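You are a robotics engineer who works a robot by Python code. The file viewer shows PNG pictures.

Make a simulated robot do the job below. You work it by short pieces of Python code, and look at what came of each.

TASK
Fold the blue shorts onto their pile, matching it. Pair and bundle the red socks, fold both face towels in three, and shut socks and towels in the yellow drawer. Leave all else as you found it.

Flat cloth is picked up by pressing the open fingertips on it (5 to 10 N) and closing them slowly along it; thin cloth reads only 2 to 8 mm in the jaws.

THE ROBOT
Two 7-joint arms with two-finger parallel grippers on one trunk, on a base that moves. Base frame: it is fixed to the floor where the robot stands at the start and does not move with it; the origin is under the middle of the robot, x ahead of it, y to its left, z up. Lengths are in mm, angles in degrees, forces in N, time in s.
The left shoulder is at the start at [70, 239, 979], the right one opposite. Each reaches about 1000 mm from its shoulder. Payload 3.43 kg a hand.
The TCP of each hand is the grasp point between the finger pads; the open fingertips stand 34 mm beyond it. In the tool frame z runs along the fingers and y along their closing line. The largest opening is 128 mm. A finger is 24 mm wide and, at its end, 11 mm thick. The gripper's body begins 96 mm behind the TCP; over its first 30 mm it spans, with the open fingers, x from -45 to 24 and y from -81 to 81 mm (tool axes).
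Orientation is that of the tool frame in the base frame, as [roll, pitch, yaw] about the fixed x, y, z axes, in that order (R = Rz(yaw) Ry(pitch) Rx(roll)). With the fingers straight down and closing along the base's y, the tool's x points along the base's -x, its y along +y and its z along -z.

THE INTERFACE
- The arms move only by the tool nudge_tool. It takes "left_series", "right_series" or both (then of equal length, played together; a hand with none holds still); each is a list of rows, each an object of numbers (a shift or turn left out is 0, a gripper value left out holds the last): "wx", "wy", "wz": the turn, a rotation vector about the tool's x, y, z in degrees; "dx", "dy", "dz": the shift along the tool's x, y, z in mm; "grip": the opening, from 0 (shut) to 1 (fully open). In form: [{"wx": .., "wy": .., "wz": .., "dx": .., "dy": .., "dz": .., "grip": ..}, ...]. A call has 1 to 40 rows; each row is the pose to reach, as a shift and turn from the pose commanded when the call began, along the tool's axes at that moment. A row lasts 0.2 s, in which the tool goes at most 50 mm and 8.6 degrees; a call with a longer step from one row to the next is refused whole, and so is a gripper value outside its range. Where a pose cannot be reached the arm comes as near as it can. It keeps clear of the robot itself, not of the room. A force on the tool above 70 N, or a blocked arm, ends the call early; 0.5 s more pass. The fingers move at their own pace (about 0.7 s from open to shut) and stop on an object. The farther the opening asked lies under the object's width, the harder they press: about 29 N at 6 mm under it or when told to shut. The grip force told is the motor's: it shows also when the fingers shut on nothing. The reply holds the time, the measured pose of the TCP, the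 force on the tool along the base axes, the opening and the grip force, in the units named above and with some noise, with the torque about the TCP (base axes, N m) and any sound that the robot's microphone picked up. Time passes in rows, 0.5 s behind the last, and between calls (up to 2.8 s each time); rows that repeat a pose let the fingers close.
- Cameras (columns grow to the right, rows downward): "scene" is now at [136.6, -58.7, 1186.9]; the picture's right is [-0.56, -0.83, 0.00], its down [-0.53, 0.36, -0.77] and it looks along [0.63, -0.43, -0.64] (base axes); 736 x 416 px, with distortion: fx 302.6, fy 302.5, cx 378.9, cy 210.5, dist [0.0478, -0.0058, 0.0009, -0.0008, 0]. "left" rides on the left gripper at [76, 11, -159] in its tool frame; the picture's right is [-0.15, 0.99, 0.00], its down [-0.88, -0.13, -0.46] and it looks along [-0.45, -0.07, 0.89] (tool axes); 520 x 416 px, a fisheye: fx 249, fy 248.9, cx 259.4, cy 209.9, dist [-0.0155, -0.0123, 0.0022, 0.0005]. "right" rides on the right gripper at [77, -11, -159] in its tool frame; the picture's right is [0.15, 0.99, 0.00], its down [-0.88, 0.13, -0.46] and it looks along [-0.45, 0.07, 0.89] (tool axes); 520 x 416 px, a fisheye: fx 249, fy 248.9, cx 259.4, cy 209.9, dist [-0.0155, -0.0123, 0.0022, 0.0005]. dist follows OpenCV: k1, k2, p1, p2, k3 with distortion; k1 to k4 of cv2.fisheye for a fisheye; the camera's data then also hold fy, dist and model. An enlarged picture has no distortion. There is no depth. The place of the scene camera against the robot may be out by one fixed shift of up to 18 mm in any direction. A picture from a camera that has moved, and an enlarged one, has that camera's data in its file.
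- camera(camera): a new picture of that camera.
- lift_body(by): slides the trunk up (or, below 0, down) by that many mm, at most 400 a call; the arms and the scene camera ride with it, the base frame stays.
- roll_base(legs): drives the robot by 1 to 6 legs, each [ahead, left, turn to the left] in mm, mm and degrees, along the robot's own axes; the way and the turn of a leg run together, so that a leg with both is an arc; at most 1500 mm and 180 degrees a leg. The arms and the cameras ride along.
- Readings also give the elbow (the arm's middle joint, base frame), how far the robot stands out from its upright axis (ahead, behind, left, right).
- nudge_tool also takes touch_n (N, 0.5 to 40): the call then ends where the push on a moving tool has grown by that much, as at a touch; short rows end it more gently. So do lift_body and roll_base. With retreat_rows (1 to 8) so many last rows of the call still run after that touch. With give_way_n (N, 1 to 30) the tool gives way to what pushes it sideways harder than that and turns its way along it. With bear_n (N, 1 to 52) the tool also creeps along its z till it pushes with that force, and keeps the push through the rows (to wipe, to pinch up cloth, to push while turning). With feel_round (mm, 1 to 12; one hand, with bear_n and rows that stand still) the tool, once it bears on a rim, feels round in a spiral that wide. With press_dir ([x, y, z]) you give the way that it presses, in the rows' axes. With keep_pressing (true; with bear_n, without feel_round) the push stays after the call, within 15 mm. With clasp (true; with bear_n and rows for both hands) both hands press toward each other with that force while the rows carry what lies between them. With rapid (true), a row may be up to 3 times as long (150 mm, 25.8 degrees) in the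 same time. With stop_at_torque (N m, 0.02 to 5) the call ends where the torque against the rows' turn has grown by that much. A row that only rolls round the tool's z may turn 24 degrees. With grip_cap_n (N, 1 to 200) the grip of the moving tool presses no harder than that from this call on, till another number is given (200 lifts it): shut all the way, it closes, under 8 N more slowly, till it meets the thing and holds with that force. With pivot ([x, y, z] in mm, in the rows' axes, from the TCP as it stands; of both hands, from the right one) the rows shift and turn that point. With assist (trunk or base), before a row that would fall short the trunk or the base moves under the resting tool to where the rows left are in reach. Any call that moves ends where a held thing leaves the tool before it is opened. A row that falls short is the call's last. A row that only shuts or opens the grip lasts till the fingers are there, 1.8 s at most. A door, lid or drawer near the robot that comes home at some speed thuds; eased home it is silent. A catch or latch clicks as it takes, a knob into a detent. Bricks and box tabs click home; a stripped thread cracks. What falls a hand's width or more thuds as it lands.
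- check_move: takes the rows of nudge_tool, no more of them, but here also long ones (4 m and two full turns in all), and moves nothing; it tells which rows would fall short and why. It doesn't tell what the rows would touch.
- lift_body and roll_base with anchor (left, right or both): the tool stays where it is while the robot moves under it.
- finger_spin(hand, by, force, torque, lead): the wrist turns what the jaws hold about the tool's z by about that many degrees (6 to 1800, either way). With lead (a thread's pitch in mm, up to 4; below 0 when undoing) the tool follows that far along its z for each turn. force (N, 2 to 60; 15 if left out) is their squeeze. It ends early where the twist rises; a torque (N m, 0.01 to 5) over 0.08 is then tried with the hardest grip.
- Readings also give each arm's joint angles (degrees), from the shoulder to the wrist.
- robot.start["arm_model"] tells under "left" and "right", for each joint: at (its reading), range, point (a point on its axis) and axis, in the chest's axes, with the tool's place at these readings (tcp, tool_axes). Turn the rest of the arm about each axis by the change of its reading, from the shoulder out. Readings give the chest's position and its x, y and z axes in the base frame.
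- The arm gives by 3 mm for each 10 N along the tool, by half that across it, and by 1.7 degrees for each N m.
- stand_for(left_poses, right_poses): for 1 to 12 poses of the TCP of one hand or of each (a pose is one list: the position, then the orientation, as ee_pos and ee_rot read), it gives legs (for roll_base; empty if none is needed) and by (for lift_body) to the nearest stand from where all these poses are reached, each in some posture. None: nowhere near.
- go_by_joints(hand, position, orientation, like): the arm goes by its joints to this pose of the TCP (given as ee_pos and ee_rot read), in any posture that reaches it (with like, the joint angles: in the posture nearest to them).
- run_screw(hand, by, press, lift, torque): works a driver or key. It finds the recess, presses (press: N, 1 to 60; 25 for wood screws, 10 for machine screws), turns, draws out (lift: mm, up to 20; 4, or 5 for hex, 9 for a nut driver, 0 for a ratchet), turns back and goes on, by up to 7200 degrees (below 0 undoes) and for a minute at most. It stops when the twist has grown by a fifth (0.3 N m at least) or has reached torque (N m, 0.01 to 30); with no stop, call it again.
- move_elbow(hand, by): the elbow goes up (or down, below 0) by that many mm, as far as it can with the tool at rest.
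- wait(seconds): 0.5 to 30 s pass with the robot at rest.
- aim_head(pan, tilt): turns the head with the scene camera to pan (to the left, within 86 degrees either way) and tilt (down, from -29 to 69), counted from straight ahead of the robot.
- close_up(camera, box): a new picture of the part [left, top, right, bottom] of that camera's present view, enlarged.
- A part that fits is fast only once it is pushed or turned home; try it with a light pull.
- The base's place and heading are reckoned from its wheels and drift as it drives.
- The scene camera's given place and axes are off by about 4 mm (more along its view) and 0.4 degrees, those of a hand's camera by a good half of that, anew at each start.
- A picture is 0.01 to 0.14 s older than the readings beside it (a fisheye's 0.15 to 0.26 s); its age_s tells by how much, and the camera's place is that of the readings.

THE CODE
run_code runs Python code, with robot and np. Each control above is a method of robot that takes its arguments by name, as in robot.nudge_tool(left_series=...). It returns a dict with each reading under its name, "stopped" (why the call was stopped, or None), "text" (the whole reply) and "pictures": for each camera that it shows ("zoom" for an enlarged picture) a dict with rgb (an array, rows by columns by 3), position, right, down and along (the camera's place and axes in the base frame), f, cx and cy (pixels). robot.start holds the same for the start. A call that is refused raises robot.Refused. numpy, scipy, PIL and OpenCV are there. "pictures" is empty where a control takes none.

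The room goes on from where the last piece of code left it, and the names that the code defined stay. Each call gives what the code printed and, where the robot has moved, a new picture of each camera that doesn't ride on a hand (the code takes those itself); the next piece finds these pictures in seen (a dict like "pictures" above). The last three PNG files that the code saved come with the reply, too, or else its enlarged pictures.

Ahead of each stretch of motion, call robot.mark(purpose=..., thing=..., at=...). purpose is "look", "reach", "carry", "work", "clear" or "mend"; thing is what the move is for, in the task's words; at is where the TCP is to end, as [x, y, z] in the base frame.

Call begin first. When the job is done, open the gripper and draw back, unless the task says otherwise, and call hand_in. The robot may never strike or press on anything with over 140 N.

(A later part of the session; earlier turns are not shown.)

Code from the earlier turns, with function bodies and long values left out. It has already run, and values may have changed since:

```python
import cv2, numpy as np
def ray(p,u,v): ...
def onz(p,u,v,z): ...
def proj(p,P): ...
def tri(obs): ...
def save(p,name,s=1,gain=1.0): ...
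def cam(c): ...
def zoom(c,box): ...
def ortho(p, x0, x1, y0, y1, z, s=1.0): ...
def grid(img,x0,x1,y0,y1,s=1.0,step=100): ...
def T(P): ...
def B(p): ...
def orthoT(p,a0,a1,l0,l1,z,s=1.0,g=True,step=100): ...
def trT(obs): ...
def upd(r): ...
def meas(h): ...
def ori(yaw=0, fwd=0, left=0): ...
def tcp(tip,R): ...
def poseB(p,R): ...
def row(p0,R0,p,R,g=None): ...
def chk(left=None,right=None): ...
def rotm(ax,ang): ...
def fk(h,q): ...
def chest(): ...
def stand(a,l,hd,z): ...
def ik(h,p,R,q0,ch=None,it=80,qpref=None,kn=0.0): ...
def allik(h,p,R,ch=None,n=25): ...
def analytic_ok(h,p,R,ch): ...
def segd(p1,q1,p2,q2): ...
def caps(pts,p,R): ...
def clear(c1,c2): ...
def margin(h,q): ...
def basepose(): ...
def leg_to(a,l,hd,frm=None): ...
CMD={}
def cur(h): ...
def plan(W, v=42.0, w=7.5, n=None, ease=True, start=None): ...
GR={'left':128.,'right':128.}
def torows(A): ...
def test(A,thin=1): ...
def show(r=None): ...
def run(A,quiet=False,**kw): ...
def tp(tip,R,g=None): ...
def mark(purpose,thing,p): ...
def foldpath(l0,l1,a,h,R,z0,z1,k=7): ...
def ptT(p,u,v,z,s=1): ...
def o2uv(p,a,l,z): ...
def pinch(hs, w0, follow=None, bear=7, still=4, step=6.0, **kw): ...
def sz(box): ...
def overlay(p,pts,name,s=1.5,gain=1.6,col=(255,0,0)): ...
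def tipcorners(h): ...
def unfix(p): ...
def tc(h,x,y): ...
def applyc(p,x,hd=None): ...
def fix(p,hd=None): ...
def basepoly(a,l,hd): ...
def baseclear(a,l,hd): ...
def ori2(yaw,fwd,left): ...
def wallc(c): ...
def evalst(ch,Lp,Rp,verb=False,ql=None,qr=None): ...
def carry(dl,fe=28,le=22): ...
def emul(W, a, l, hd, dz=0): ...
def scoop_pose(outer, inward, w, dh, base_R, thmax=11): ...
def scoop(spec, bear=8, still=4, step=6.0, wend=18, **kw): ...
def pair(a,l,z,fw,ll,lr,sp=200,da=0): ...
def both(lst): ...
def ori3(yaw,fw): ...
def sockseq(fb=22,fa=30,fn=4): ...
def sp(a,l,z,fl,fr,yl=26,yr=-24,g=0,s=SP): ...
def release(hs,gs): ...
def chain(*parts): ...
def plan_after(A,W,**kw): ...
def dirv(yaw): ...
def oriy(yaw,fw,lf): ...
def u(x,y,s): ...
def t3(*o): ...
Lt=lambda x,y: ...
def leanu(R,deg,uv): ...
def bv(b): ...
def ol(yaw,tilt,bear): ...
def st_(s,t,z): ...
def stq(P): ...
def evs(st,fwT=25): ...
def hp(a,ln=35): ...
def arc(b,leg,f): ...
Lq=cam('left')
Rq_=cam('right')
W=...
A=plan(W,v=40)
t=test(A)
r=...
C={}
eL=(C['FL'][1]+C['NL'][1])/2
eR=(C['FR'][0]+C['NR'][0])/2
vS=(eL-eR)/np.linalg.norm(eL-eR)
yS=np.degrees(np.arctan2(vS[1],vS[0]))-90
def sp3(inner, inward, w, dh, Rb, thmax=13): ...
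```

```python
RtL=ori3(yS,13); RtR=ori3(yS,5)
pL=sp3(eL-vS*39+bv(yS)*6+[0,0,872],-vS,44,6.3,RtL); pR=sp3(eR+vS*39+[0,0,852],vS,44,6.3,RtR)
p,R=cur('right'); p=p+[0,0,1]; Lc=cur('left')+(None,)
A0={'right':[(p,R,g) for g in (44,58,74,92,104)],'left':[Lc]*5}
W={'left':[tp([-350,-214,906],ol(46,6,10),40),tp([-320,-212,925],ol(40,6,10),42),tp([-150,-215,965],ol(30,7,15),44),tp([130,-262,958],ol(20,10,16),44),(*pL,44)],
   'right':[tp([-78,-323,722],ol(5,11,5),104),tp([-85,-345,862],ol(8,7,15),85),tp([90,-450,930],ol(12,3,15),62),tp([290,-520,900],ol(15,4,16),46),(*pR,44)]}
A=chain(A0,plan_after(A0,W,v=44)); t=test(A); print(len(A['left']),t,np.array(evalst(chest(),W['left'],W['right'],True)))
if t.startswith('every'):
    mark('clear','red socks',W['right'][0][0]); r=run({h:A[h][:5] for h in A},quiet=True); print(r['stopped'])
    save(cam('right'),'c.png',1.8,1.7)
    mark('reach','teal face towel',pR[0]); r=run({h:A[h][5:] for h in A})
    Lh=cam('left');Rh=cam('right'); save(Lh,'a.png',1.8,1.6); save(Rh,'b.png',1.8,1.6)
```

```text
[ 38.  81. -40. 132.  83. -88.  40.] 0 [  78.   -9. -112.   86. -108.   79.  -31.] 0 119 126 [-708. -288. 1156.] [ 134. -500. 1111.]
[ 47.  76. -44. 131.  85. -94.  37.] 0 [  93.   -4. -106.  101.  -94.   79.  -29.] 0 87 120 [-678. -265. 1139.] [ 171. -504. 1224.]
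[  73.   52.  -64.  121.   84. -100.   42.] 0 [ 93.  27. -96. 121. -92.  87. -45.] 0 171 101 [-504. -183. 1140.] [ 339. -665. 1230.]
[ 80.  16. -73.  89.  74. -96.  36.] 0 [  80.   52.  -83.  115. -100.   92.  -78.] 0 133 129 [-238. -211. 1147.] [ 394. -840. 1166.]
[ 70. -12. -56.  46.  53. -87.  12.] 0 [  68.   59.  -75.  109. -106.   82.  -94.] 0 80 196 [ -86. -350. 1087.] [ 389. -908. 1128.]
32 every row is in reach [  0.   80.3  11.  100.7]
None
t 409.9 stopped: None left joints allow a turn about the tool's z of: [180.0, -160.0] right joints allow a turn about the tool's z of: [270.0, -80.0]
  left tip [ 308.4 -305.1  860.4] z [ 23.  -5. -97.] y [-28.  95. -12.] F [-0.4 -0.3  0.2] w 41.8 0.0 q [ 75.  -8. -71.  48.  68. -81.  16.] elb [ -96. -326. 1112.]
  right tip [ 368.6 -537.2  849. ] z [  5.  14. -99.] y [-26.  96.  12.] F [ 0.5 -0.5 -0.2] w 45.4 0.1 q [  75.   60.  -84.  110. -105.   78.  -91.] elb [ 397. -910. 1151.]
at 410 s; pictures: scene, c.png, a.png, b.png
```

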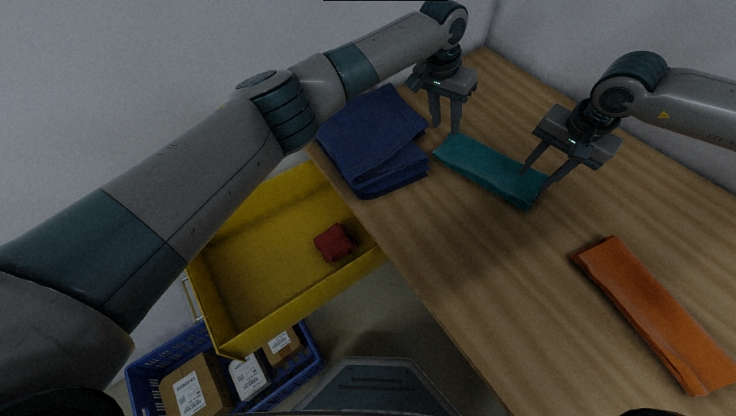

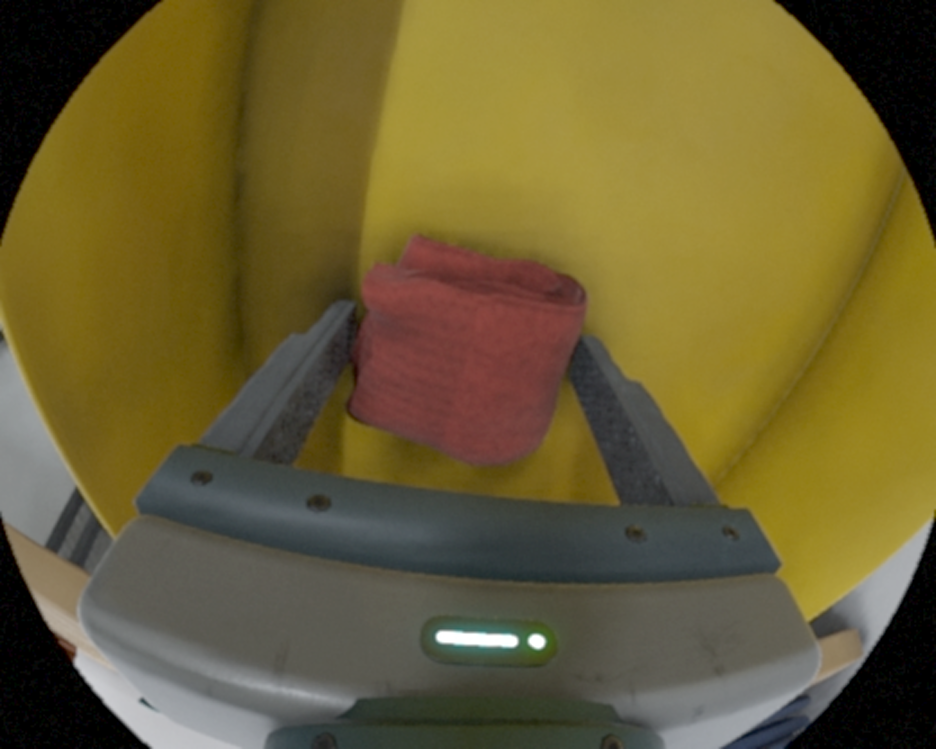

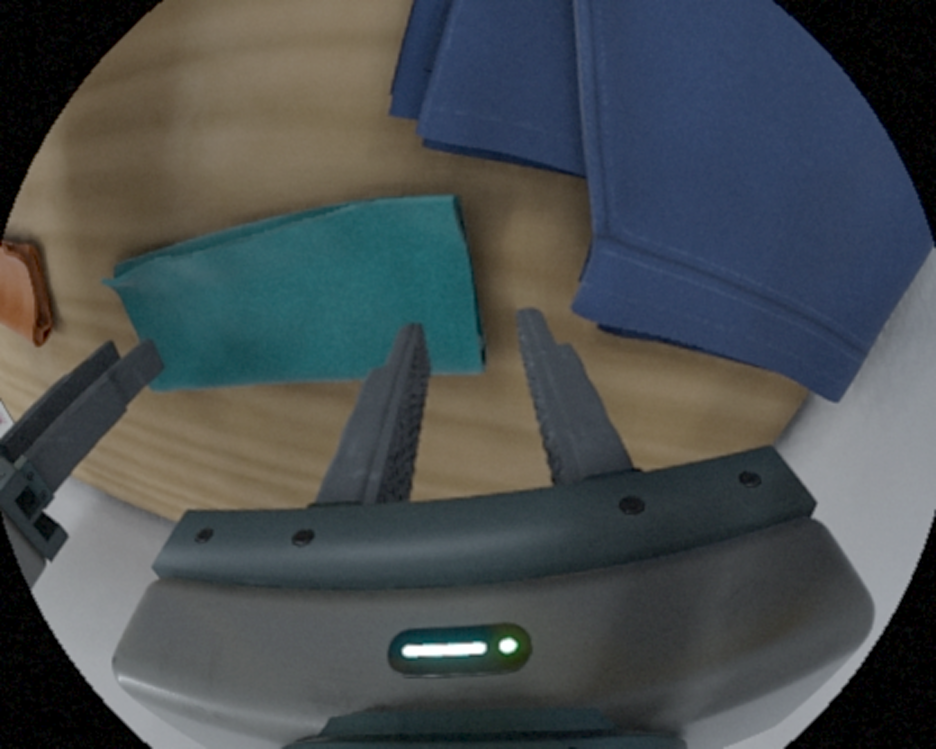

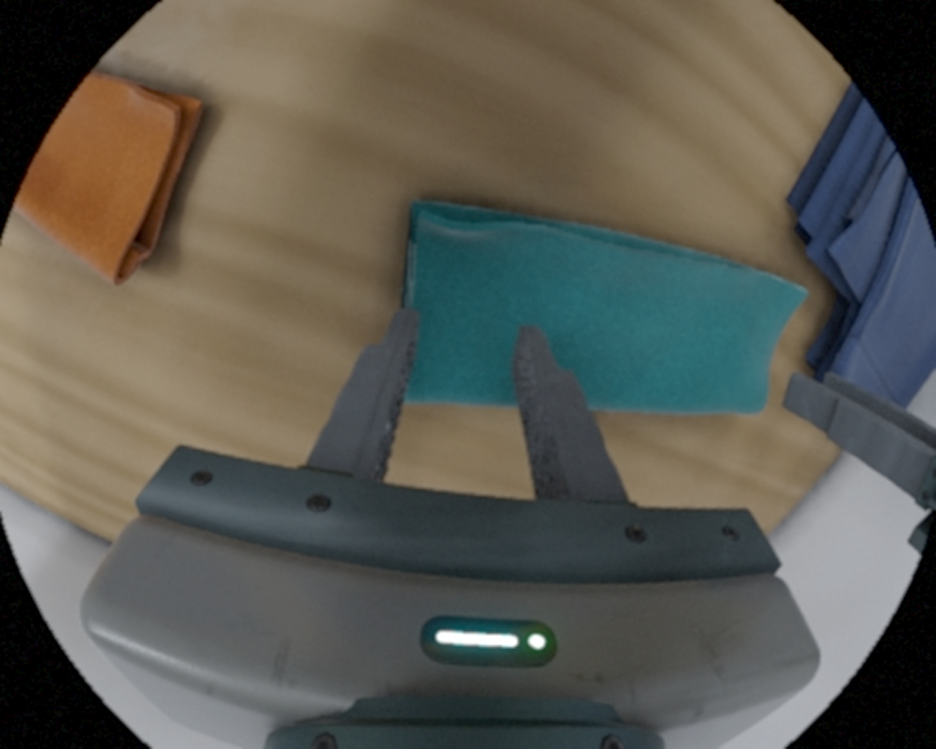

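```python
print('NL',t3((Lh,454,196,1.8),(Rh,807,292,1.8)),'FL',t3((Lh,480,372,1.8),(Rh,762,411,1.8)))
print('L lower edge',[ptT(Lh,x,y,804,1.8) for x,y in [(461,205),(473,280),(485,355)]], 'top',ptT(Lh,471,280,812,1.8))
print('R edge',[ptT(Rh,x,y,804,1.8) for x,y in [(412,203),(404,295)]],ptT(Rh,405,402,815,1.8))
print('pile',t3((Lh,572,307,1.8),(Rh,826,375,1.8)),ptT(Lh,572,307,850,1.8),ptT(Lh,594,240,855,1.8))
save(zoom('left',[220,90,340,220]),'a.png',1.8,1.7); save(zoom('right',[190,100,310,235]),'b.png',1.8,1.7); save(sz([300,205,380,275]),'c.png',1.5,1.9)
```

```text
NL (array([ 255.5, -321.5,  822. ]), [1.5, 1.5]) FL (array([ 351.4, -293.9,  830.1]), [1.0, 1.0])
L lower edge [array([ 264.2, -318.9,  804. ]), array([ 307.9, -306.2,  804. ]), array([ 359.6, -290.9,  804. ])] top [ 303.9 -307.3  812. ]
R edge [array([ 328.3, -579.7,  804. ]), array([ 377.4, -565.2,  804. ])] [ 437.1 -542.9  815. ]
pile (array([ 296.4, -254.7,  836.1]), [0.3, 0.3]) [ 288.4 -258.5  850. ] [ 251.4 -259.1  855. ]
at 410 s; pictures: a.png, b.png, c.png
```

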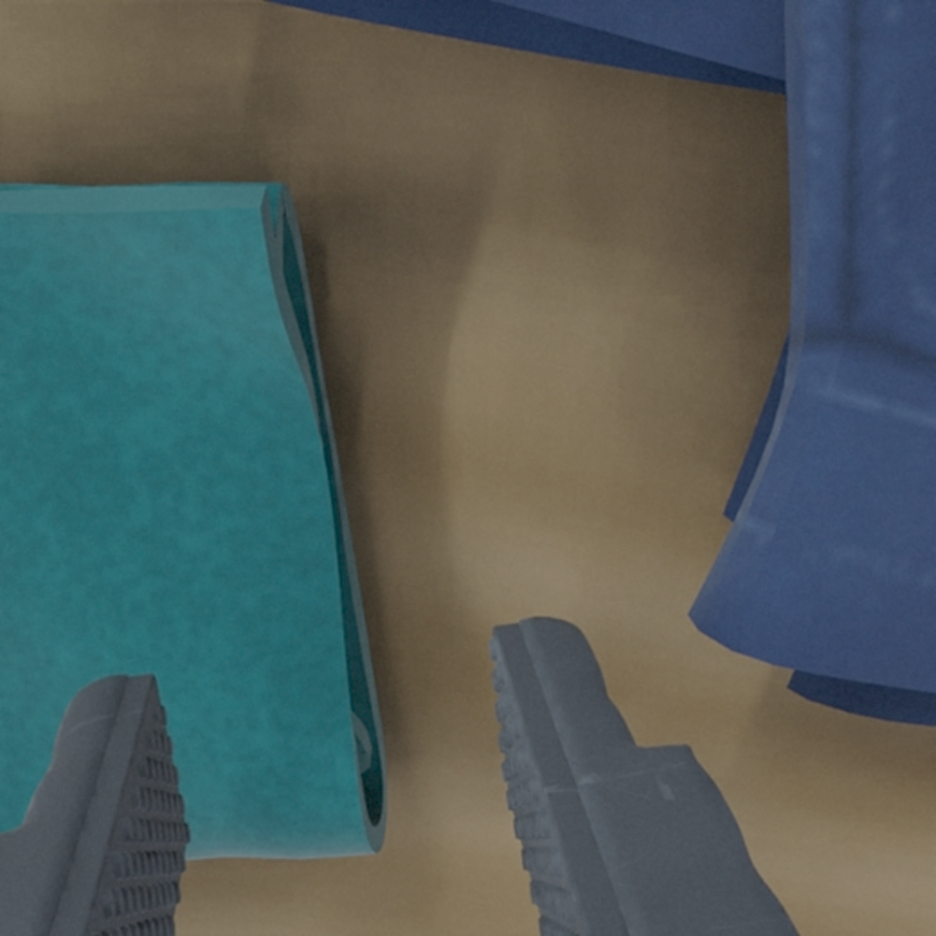

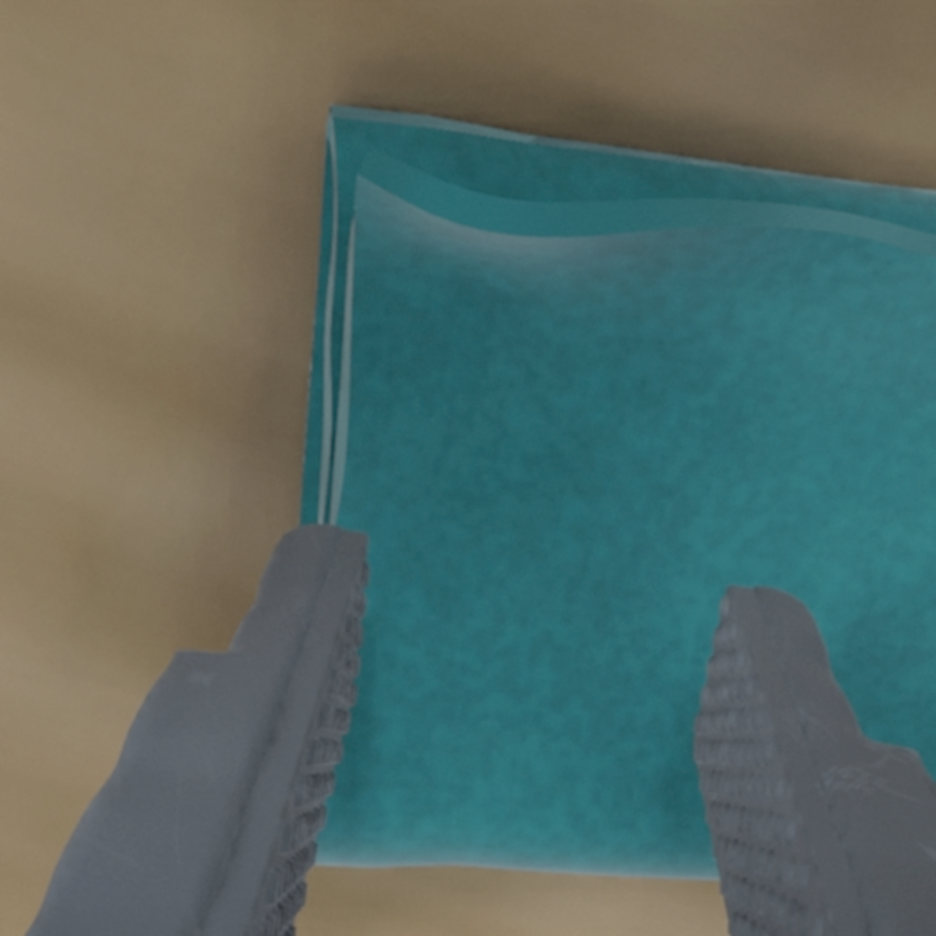

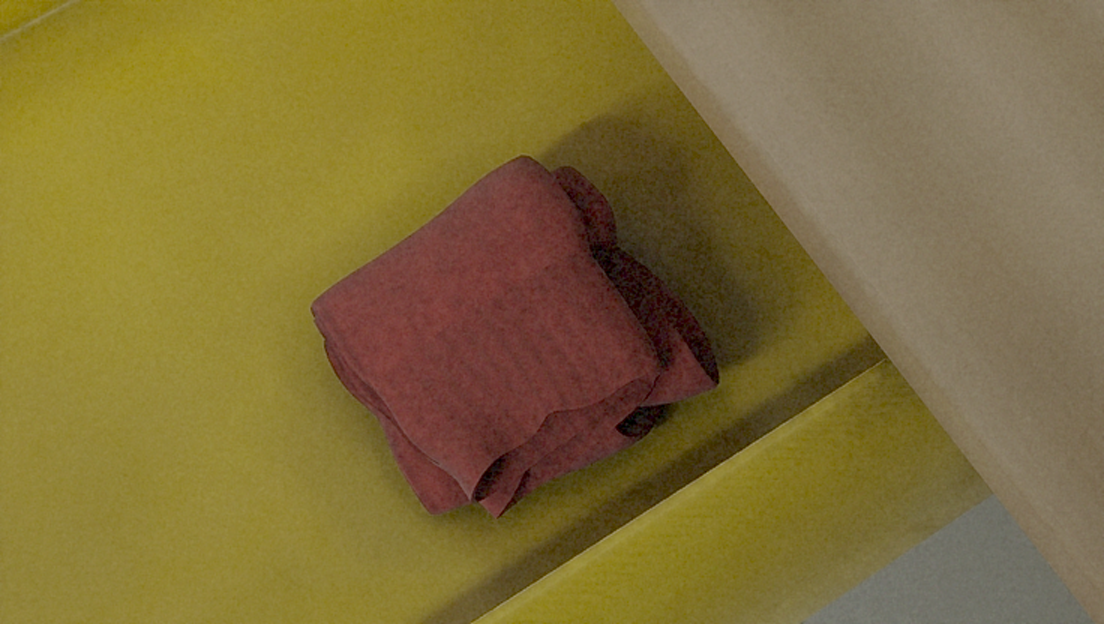

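```python
eL=np.array([308,-306,0.]); eR=np.array([381,-563.5,0.]); vS=bv(yS+90); CMD.clear(); GR.update(left=42,right=45)
def scoop3(spec,w0,dh,bear=8,still=4,ws=(39,33,27,21)):
    A={}
    for h,(inw,Rb) in spec.items():
        p,R=cur(h); p1,R1=sp3([0,0,0],inw,w0,dh,Rb); o=p-p1
        rows=[(p,R,None)]*still
        for w in ws: q,Rq=sp3(o,inw,w,dh,Rb); rows.append((q,Rq,float(w)))
        rows+=[(q+inw*2,Rq,0)]*4; A[h]=rows
    return run(A,bear_n=bear)
pL=sp3(eL-vS*41+bv(yS)*2+[0,0,801+6.3+2.7+7],-vS,46,6.3,RtL); pR=sp3(eR+vS*41+[0,0,801+6.3+1+5],vS,46,6.3,RtR)
A=plan({'left':[(*pL,46)],'right':[(*pR,46)]},v=18); t=test(A); print(t)
if t.startswith('every'):
    run(A)
    save(zoom('right',[170,110,350,254]),'a.png',1.4,1.6); save(zoom('left',[170,110,350,254]),'b.png',1.4,1.6)
```

```text
every row is in reach
t 411.5 stopped: None left joints allow a turn about the tool's z of: [190.0, -160.0] right joints allow a turn about the tool's z of: [270.0, -80.0]
  left tip [ 314.9 -322.8  814.5] z [ 24.  -5. -97.] y [-27.  96. -11.] F [-0.7  0.4  0.5] w 45.8 0.0 q [ 72.  -9. -74.  47.  67. -76.  16.] elb [ -93. -340. 1089.]
  right tip [ 376.1 -546.7  810.1] z [  5.  13. -99.] y [-27.  96.  11.] F [ 0.8 -0.1  0.6] w 45.6 0.4 q [  71.   60.  -86.  108. -107.   75.  -93.] elb [ 395. -915. 1137.]
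at 412 s; pictures: scene, a.png, b.png
```

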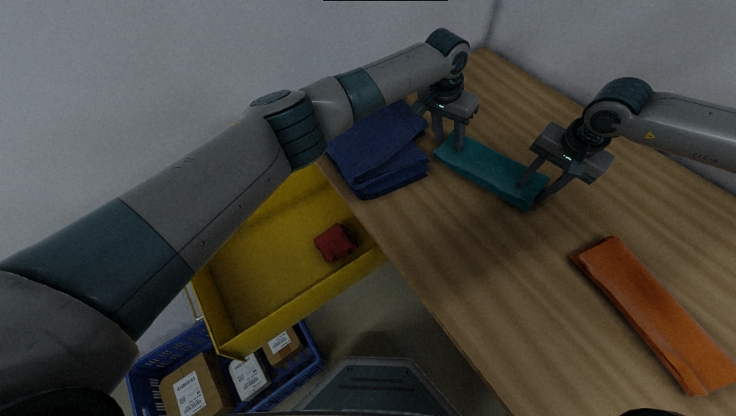

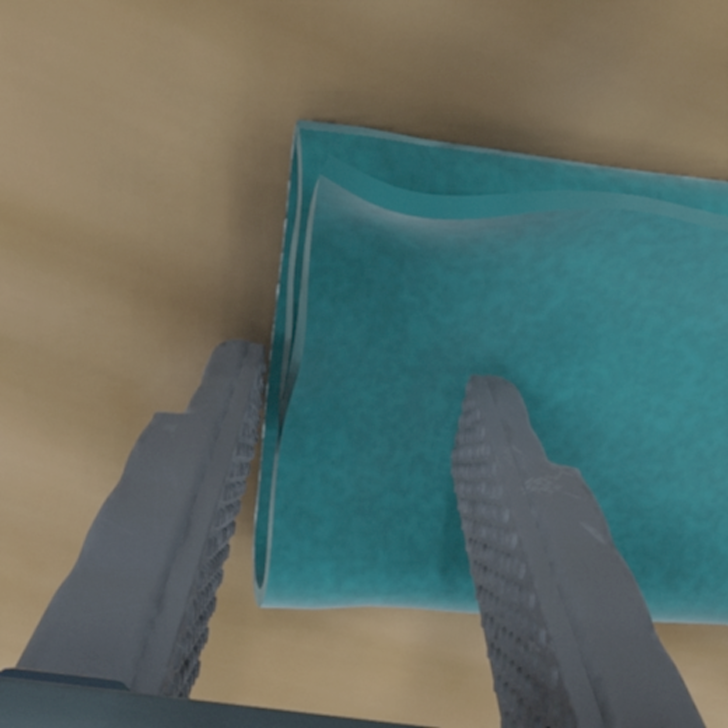

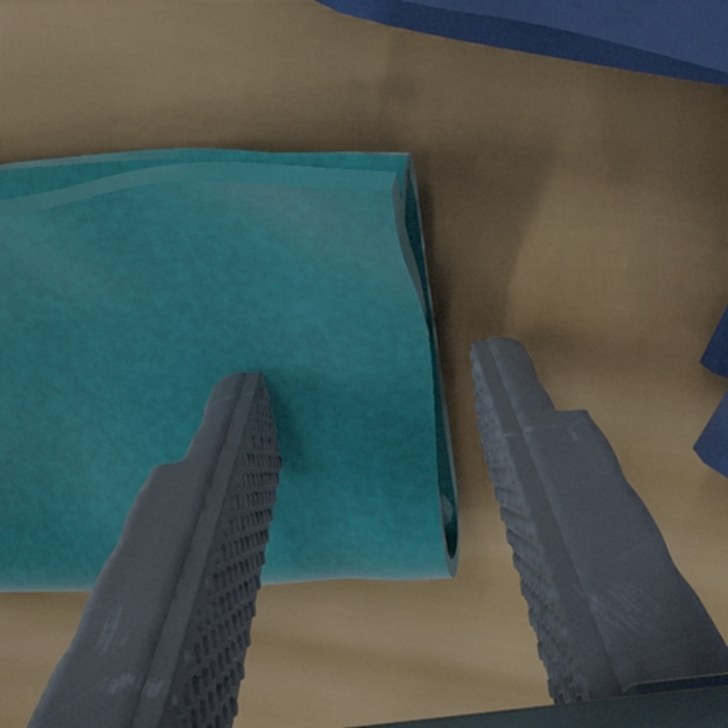

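```python
r=scoop3({'left':(-vS,RtL),'right':(vS,RtR)},46,6.3)
save(zoom('right',[170,110,350,254]),'a.png',1.4,1.6); save(zoom('left',[170,110,350,254]),'b.png',1.4,1.6); save(sz([420,110,580,230]),'c.png',1.5,1.8)
```

```text
t 414.2 stopped: None left joints allow a turn about the tool's z of: [180.0, -160.0] right joints allow a turn about the tool's z of: [270.0, -80.0]
  left tip [ 320.9 -337.   809.5] z [ 27. -13. -95.] y [-26.  94. -20.] F [-2.1  0.5  8.4] w 10.5 27.2 q [ 70. -10. -71.  44.  69. -75.  13.] elb [ -91. -347. 1082.]
  right tip [ 372.9 -532.1  807.7] z [  3.  22. -97.] y [-27.  94.  20.] F [ 2.  -2.5  8.7] w 12.0 27.1 q [  69.   61.  -84.  108. -108.   69.  -93.] elb [ 393. -924. 1132.]
at 415 s; pictures: scene, a.png, b.png, c.png
```

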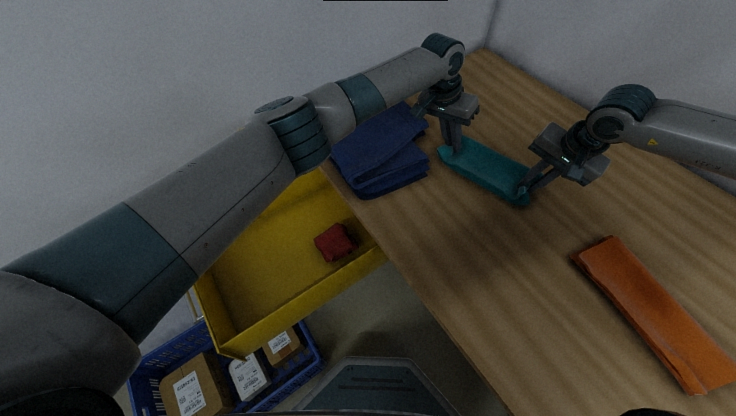

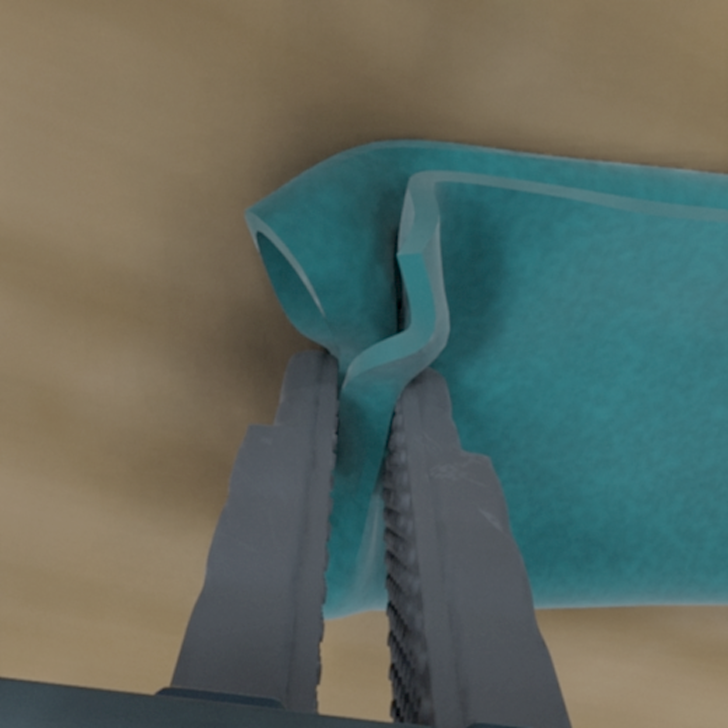

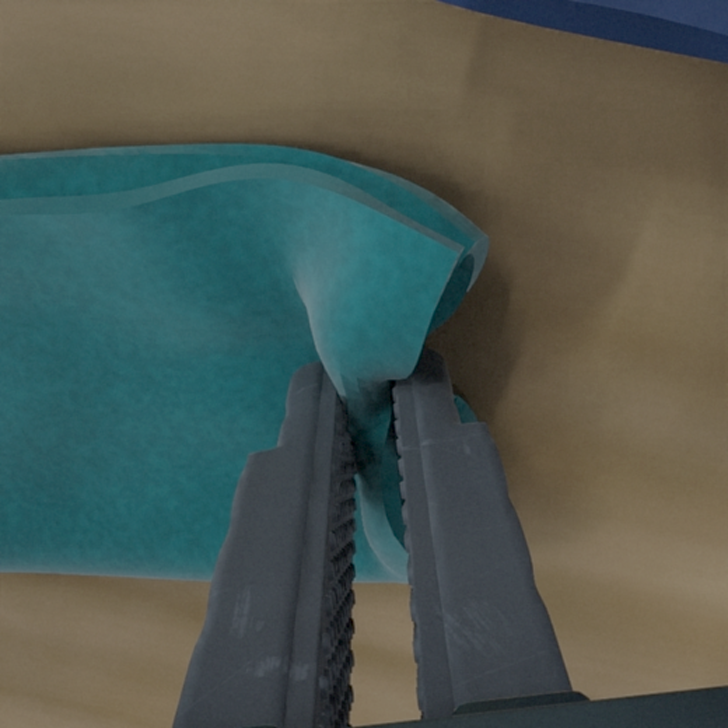

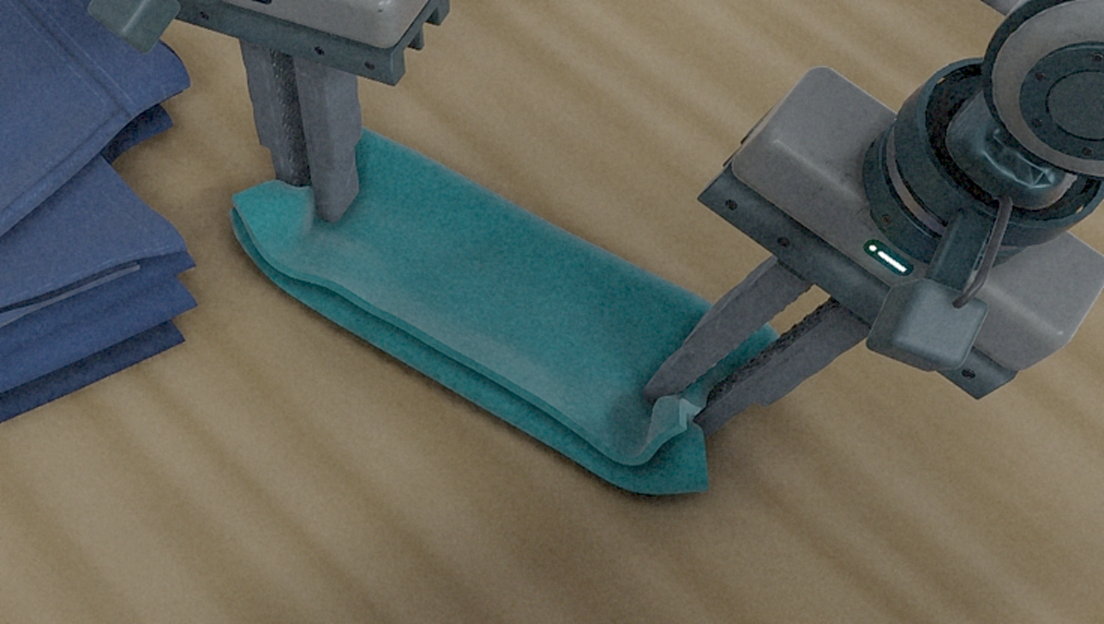

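```python
GR.update(left=0,right=0); CMD.clear()
tl=meas('left')[0]+34*meas('left')[1][:,2]; tr=meas('right')[0]+34*meas('right')[1][:,2]; c0=(tl+tr)/2; SPC=np.linalg.norm(tl-tr); print(c0,SPC)
def pair(a,l,z,yaw,fl,fr,roll,s,g=None):
    v=bv(yaw+90); c=np.array([a,l,z],float)
    return tp(c+v*s/2,oriy(yaw,fl,-roll),g),tp(c-v*s/2,oriy(yaw,fr,roll),g)
P=[pair(c0[0]-4,c0[1],850,15,13,5,11,200),pair(290,-425,935,13,11,4,9,199),pair(120,-370,960,8,6,2,6,199),pair(-90,-290,930,2,3,0,2,199),pair(-172,-271,820,0.7,2,0,-1,199),pair(-175,-270,700,0.7,2,0,-3,199)]
W=both(P); A=plan(W,v=42); fin_=both([pair(-175,-270,648,0.7,2,0,-3,199)])
t=test(chain(A,fin_)); print(len(A['left']),t,np.array(evalst(chest(),W['left']+fin_['left'],W['right']+fin_['right'],True)))
print('socks near edge',ptT(sz([300,205,380,275]),312,310,680,1.5),ptT(sz([300,205,380,275]),430,513,645,1.5))
if t.startswith('every'):
    mark('carry','teal face towel',[-175,-370,682]); r=run({h:A[h][:4] for h in A})
    save(cam('right'),'a.png',1.8,1.6); save(cam('left'),'b.png',1.8,1.6); save(sz([400,80,580,230]),'c.png',1.5,1.8)
```

```text
[ 346.9 -434.6  808.6] 201.88933206480502
[ 68. -12. -57.  47.  56. -85.  11.] 0 [  65.   61.  -72.  110. -107.   79.  -94.] 0 68 216 [ -87. -357. 1073.] [ 391. -923. 1121.]
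[ 75.  -3. -64.  62.  69. -93.  19.] 0 [  75.   57.  -72.  117. -100.   90.  -81.] 0 56 207 [-121. -299. 1118.] [ 399. -889. 1156.]
[ 80.  19. -72.  88.  83. -97.  21.] 0 [ 90.  36. -88. 125. -94.  89. -46.] 0 40 125 [-252. -207. 1150.] [ 373. -731. 1216.]
[ 74.  44. -69. 106.  83. -99.   8.] 0 [  98.    2. -100.  111.  -88.   78.  -20.] 0 19 79 [-439. -180. 1131.] [ 216. -536. 1264.]
[ 58.  52. -66. 110.  71. -93.   0.] 0 [  87.  -11. -107.   98.  -94.   75.  -17.] 0 4 67 [-519. -209. 1073.] [ 131. -488. 1182.]
[ 47.  49. -67. 103.  58. -83.  -3.] 0 [  73.  -12. -111.   87. -104.   74.  -23.] 0 -6 71 [-517. -234. 1014.] [ 110. -502. 1080.]
[ 43.  46. -67.  98.  55. -79.  -5.] 0 [  67.  -12. -112.   81. -108.   72.  -26.] 0 -6 71 [-510. -248.  988.] [  99. -515. 1038.]
22 every row is in reach [ 0.  -5.8 10.7 67.1]
socks near edge [-106.3 -282.4  680. ] [-106.2 -343.9  645. ]
t 416.4 stopped: None left joints allow a turn about the tool's z of: [190.0, -160.0] right joints allow a turn about the tool's z of: [260.0, -80.0]
  left tip [ 284.4 -332.7  917.8] z [ 23. -11. -97.] y [-22.  96. -17.] F [-0.2 -0.5  0.1] w 9.4 23.2 q [ 76.  -4. -68.  61.  71. -88.  20.] elb [-116. -301. 1123.]
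  right tip [ 331.5 -523.8  918. ] z [  3.  17. -99.] y [-24.  96.  16.] F [ 0.3  0.  -0.5] w 10.9 23.7 q [  79.   59.  -80.  116. -100.   85.  -84.] elb [ 400. -900. 1170.]
at 417 s; pictures: scene, a.png, b.png, c.png
```

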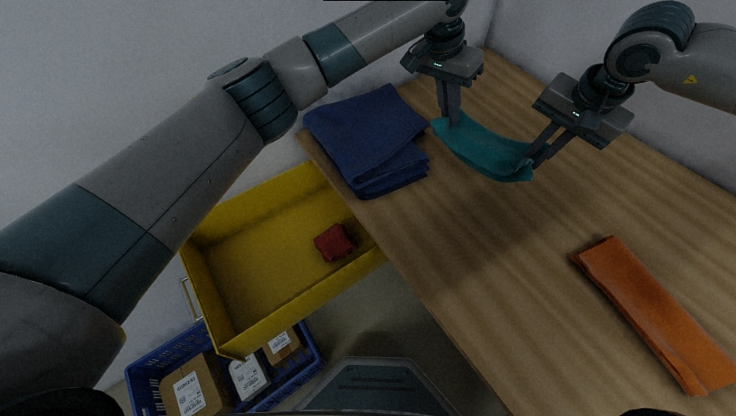

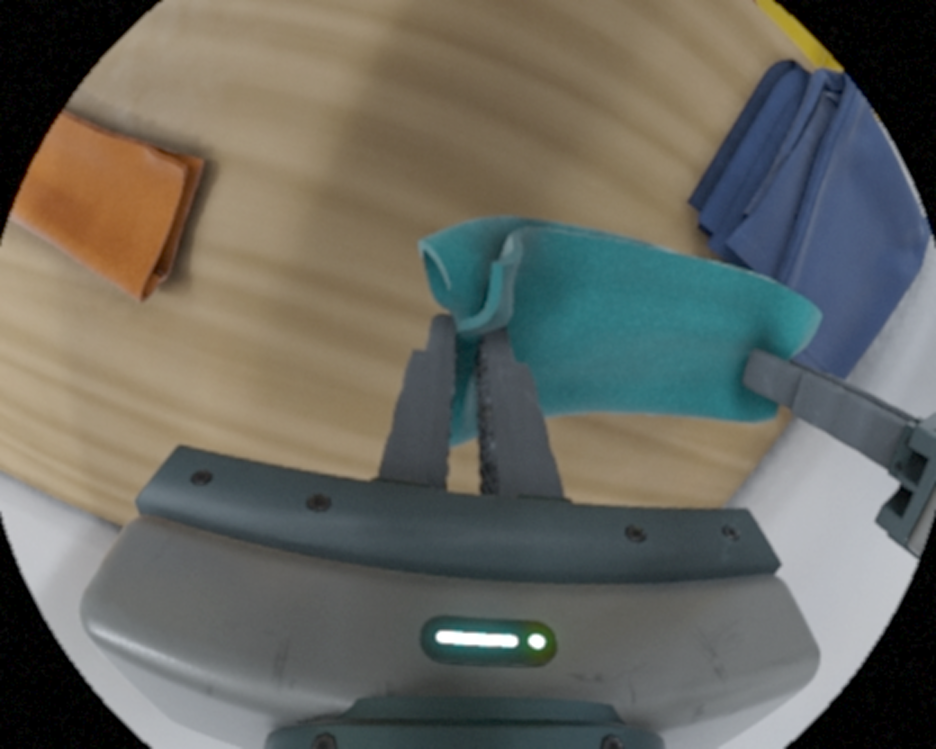

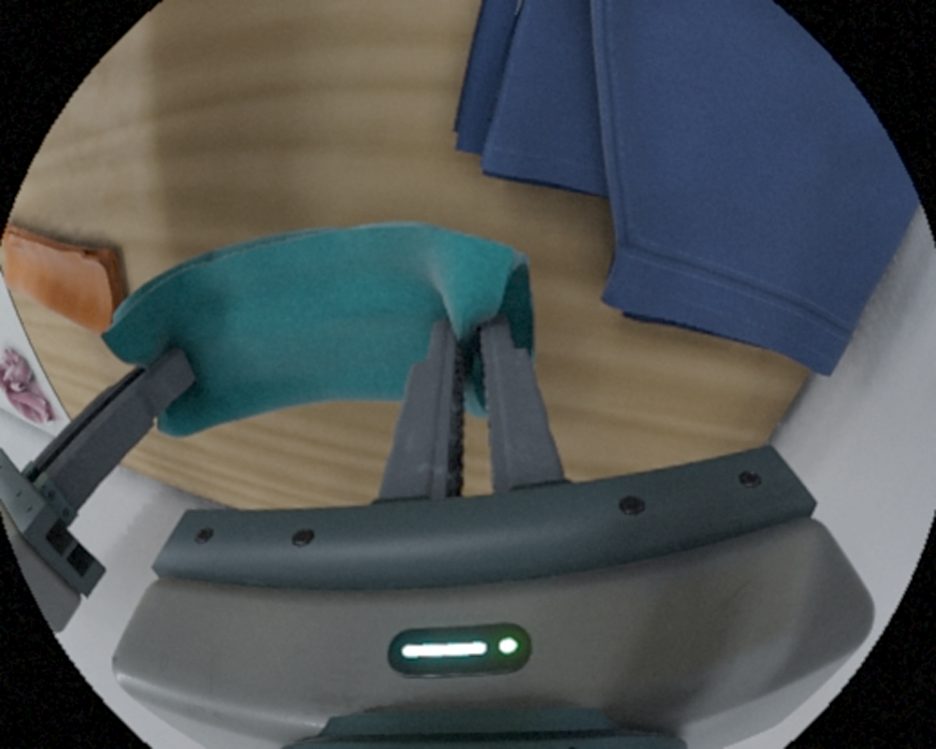

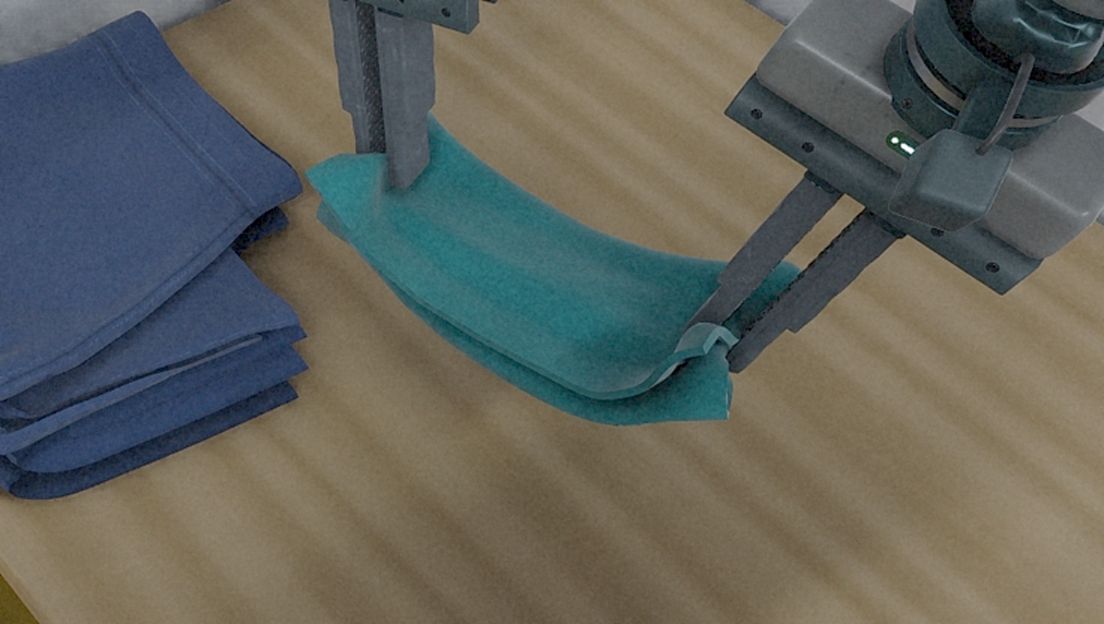

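```python
P=[pair(250,-412,948,12,10,4,8,202),pair(110,-365,962,8,6,2,6,204),pair(-90,-290,935,2,3,0,2,205),pair(-174,-271,820,0.7,2,0,0,205),pair(-178,-270,720,0.7,1,0,-1.5,205),pair(-178,-270,672,0.7,1,0,-1.5,205)]
W=both(P); A=plan(W,v=42); t=test(A); print(len(A['left']),t)
if t.startswith('every'):
    r=run(A)
    Lh=cam('left');Rh=cam('right'); save(Rh,'a.png',1.8,1.6); save(Lh,'b.png',1.8,1.6); save(sz([140,110,420,370]),'c.png',1.8,1.8)
```

```text
20 every row is in reach
t 421.1 stopped: None left joints allow a turn about the tool's z of: [180.0, -220.0] right joints allow a turn about the tool's z of: [210.0, -150.0]
  left tip [-182.  -169.1  669. ] z [   1.    2. -100.] y [ -2. 100.   2.] F [-0.3 -2.9  0.5] w 9.7 24.3 q [ 51.  49. -76. 100.  61. -77.  -2.] elb [-511. -225. 1026.]
  right tip [-181.4 -371.6  669. ] z [  -0.   -3. -100.] y [ -1. 100.  -3.] F [0.6 1.9 0. ] w 10.7 23.7 q [  63.  -10. -105.   87. -115.   80.  -25.] elb [ 107. -527. 1017.]
at 421 s; pictures: scene, a.png, b.png, c.png
```

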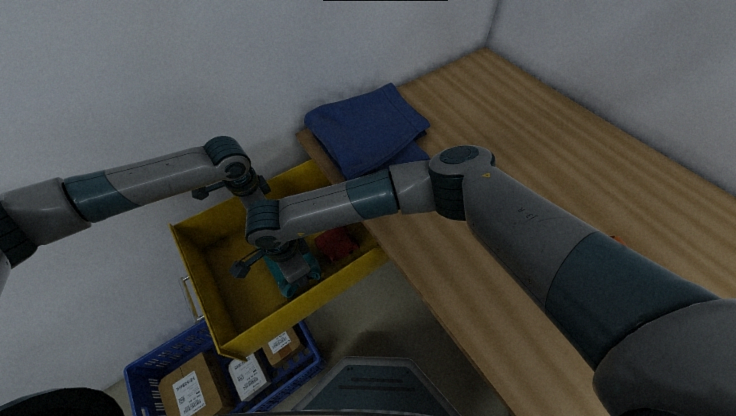

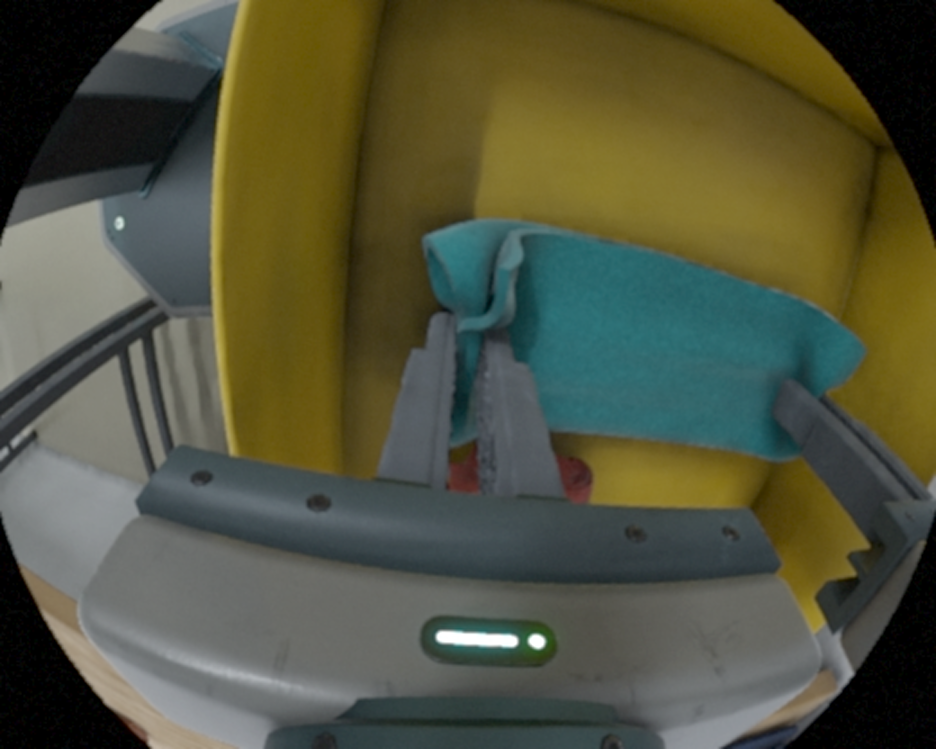

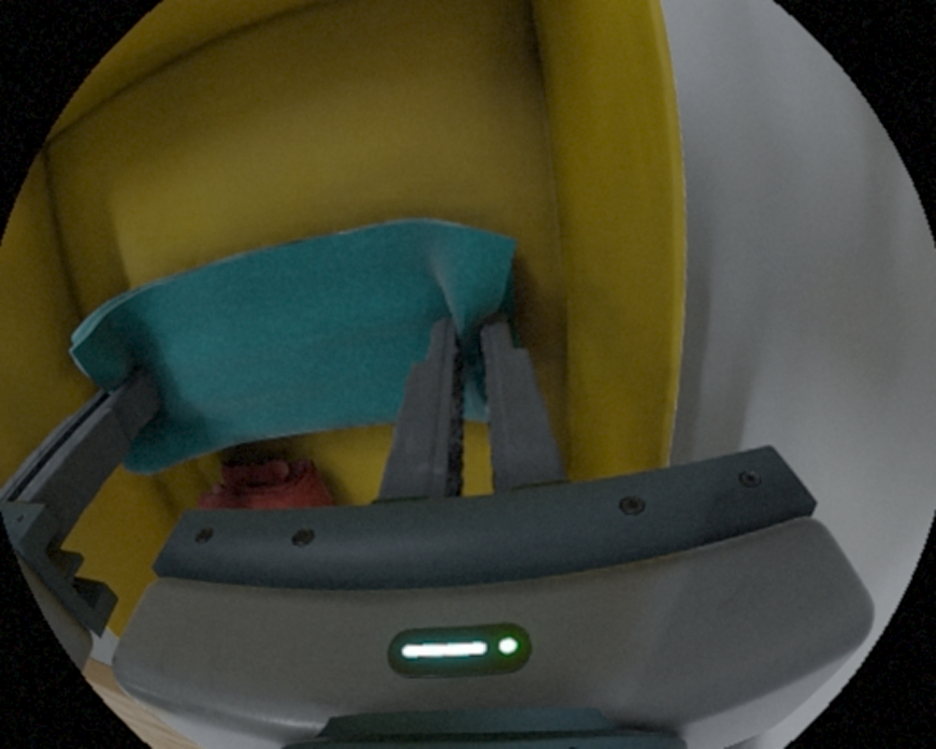

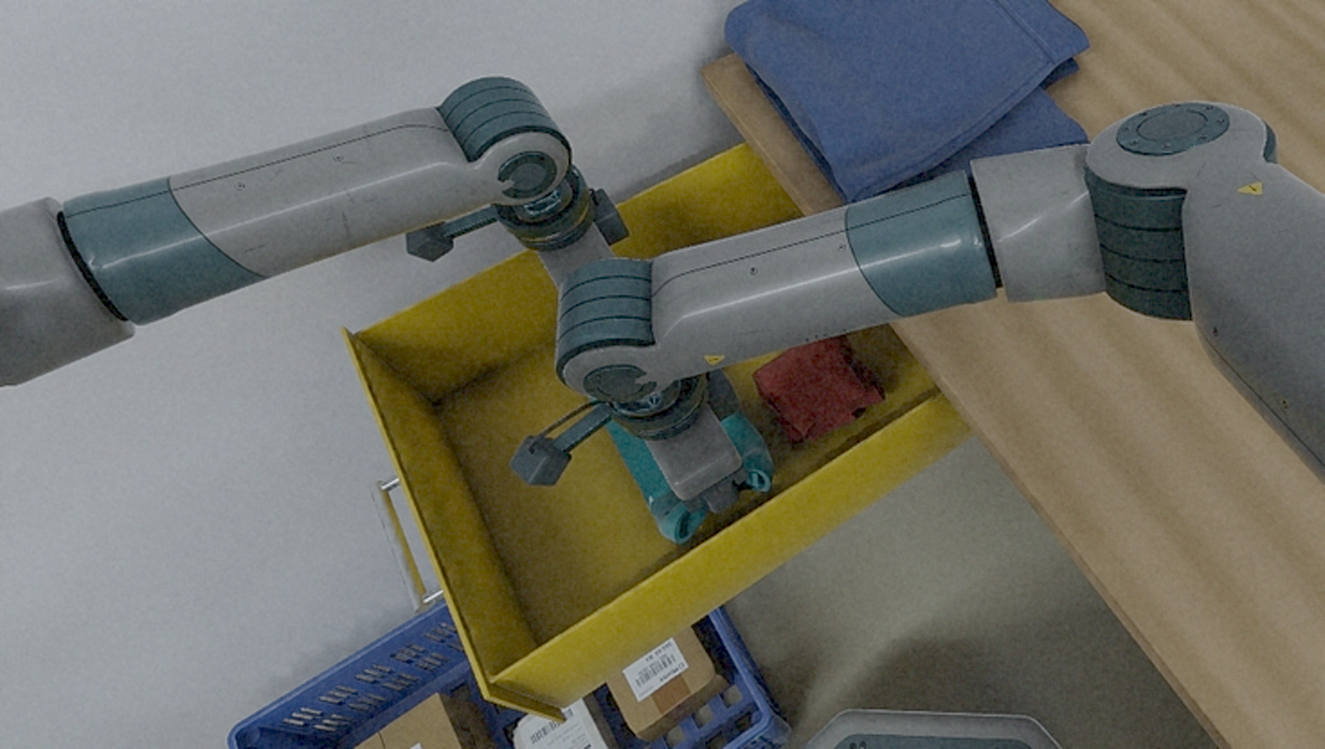

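```python
for P_,fl,tpx in ((Rh,(348,250),(214,250)),(Lh,(566,300),(686,300))):
    f=ptT(P_,*fl,636,1.8); a=ptT(P_,*tpx,700,1.8); b=ptT(P_,*tpx,800,1.8); k=(f[1]-a[1])/(b[1]-a[1]); print(f,a+(b-a)*k)
print('front',ptT(Lh,50,152,636,1.8),ptT(Rh,876,150,636,1.8),ptT(Lh,300,15,636,1.8),'socks',ptT(Lh,222,463,640,1.8),ptT(Lh,312,461,650,1.8))
```

```text
[-206.7 -438.8  636. ] [-232.8 -438.8  766.4]
[-182.9 -114.1  636. ] [-227.6 -114.1  771.8]
front [-356.  -430.6  636. ] [-358.1 -123.6  636. ] [-360.6 -229.3  636. ] socks [-103.2 -352.8  640. ] [-106.7 -275.7  650. ]
at 421 s; pictures: none, as the robot has not moved
```

```python
def rel_rows(a,l,z,s):
    return both([pair(a,l,z,0.7,1,0,-1.5,s,20),pair(a,l,z,0.7,1,0,-1.5,s+8,29),pair(a,l,z+1,0.7,1,0,-1.5,s+16,37),pair(a,l,z+12,0.7,1,0,-1.5,s+20,None)])
A0=plan(both([pair(-168,-275.5,653,0.7,1,0,-1.5,204)]),v=14)
A1=rel_rows(-168,-275.5,653,204)
A2=plan_after(chain(A0,A1),both([pair(-166,-276,740,0.7,1,0,-1,222,40),pair(-140,-290,850,2,2,0,2,222,44)]),v=42)
A=chain(A0,A1,A2); t=test(A); print(len(A['left']),t)
if t.startswith('every'):
    r=run(chain(A0,A1),quiet=True); print(r['stopped'])
    if not r['stopped']:
        mark('clear','teal face towel',A2['right'][-1][0]); r=run(A2)
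    Lh=cam('left');Rh=cam('right'); save(Rh,'a.png',1.8,1.6); save(Lh,'b.png',1.8,1.6); save(sz([140,110,420,370]),'c.png',1.8,1.8)
```

```text
15 every row is in reach
None
t 426.3 stopped: None left joints allow a turn about the tool's z of: [170.0, -170.0] right joints allow a turn about the tool's z of: [190.0, -160.0]
  left tip [-144.2 -181.   847.7] z [   4.   -3. -100.] y [ -4. 100.  -3.] F [-0.4 -0.1 -0.2] w 41.6 0.1 q [ 66.  50. -70. 109.  77. -93.   5.] elb [-492. -194. 1097.]
  right tip [-137.  -399.9  845.9] z [  -0.    2. -100.] y [ -4. 100.   2.] F [ 0.7 -0.2 -0.5] w 41.6 0.0 q [  77.   -2.  -93.  110. -104.   91.  -16.] elb [ 182. -523. 1115.]
at 426 s; pictures: scene, a.png, b.png, c.png
```

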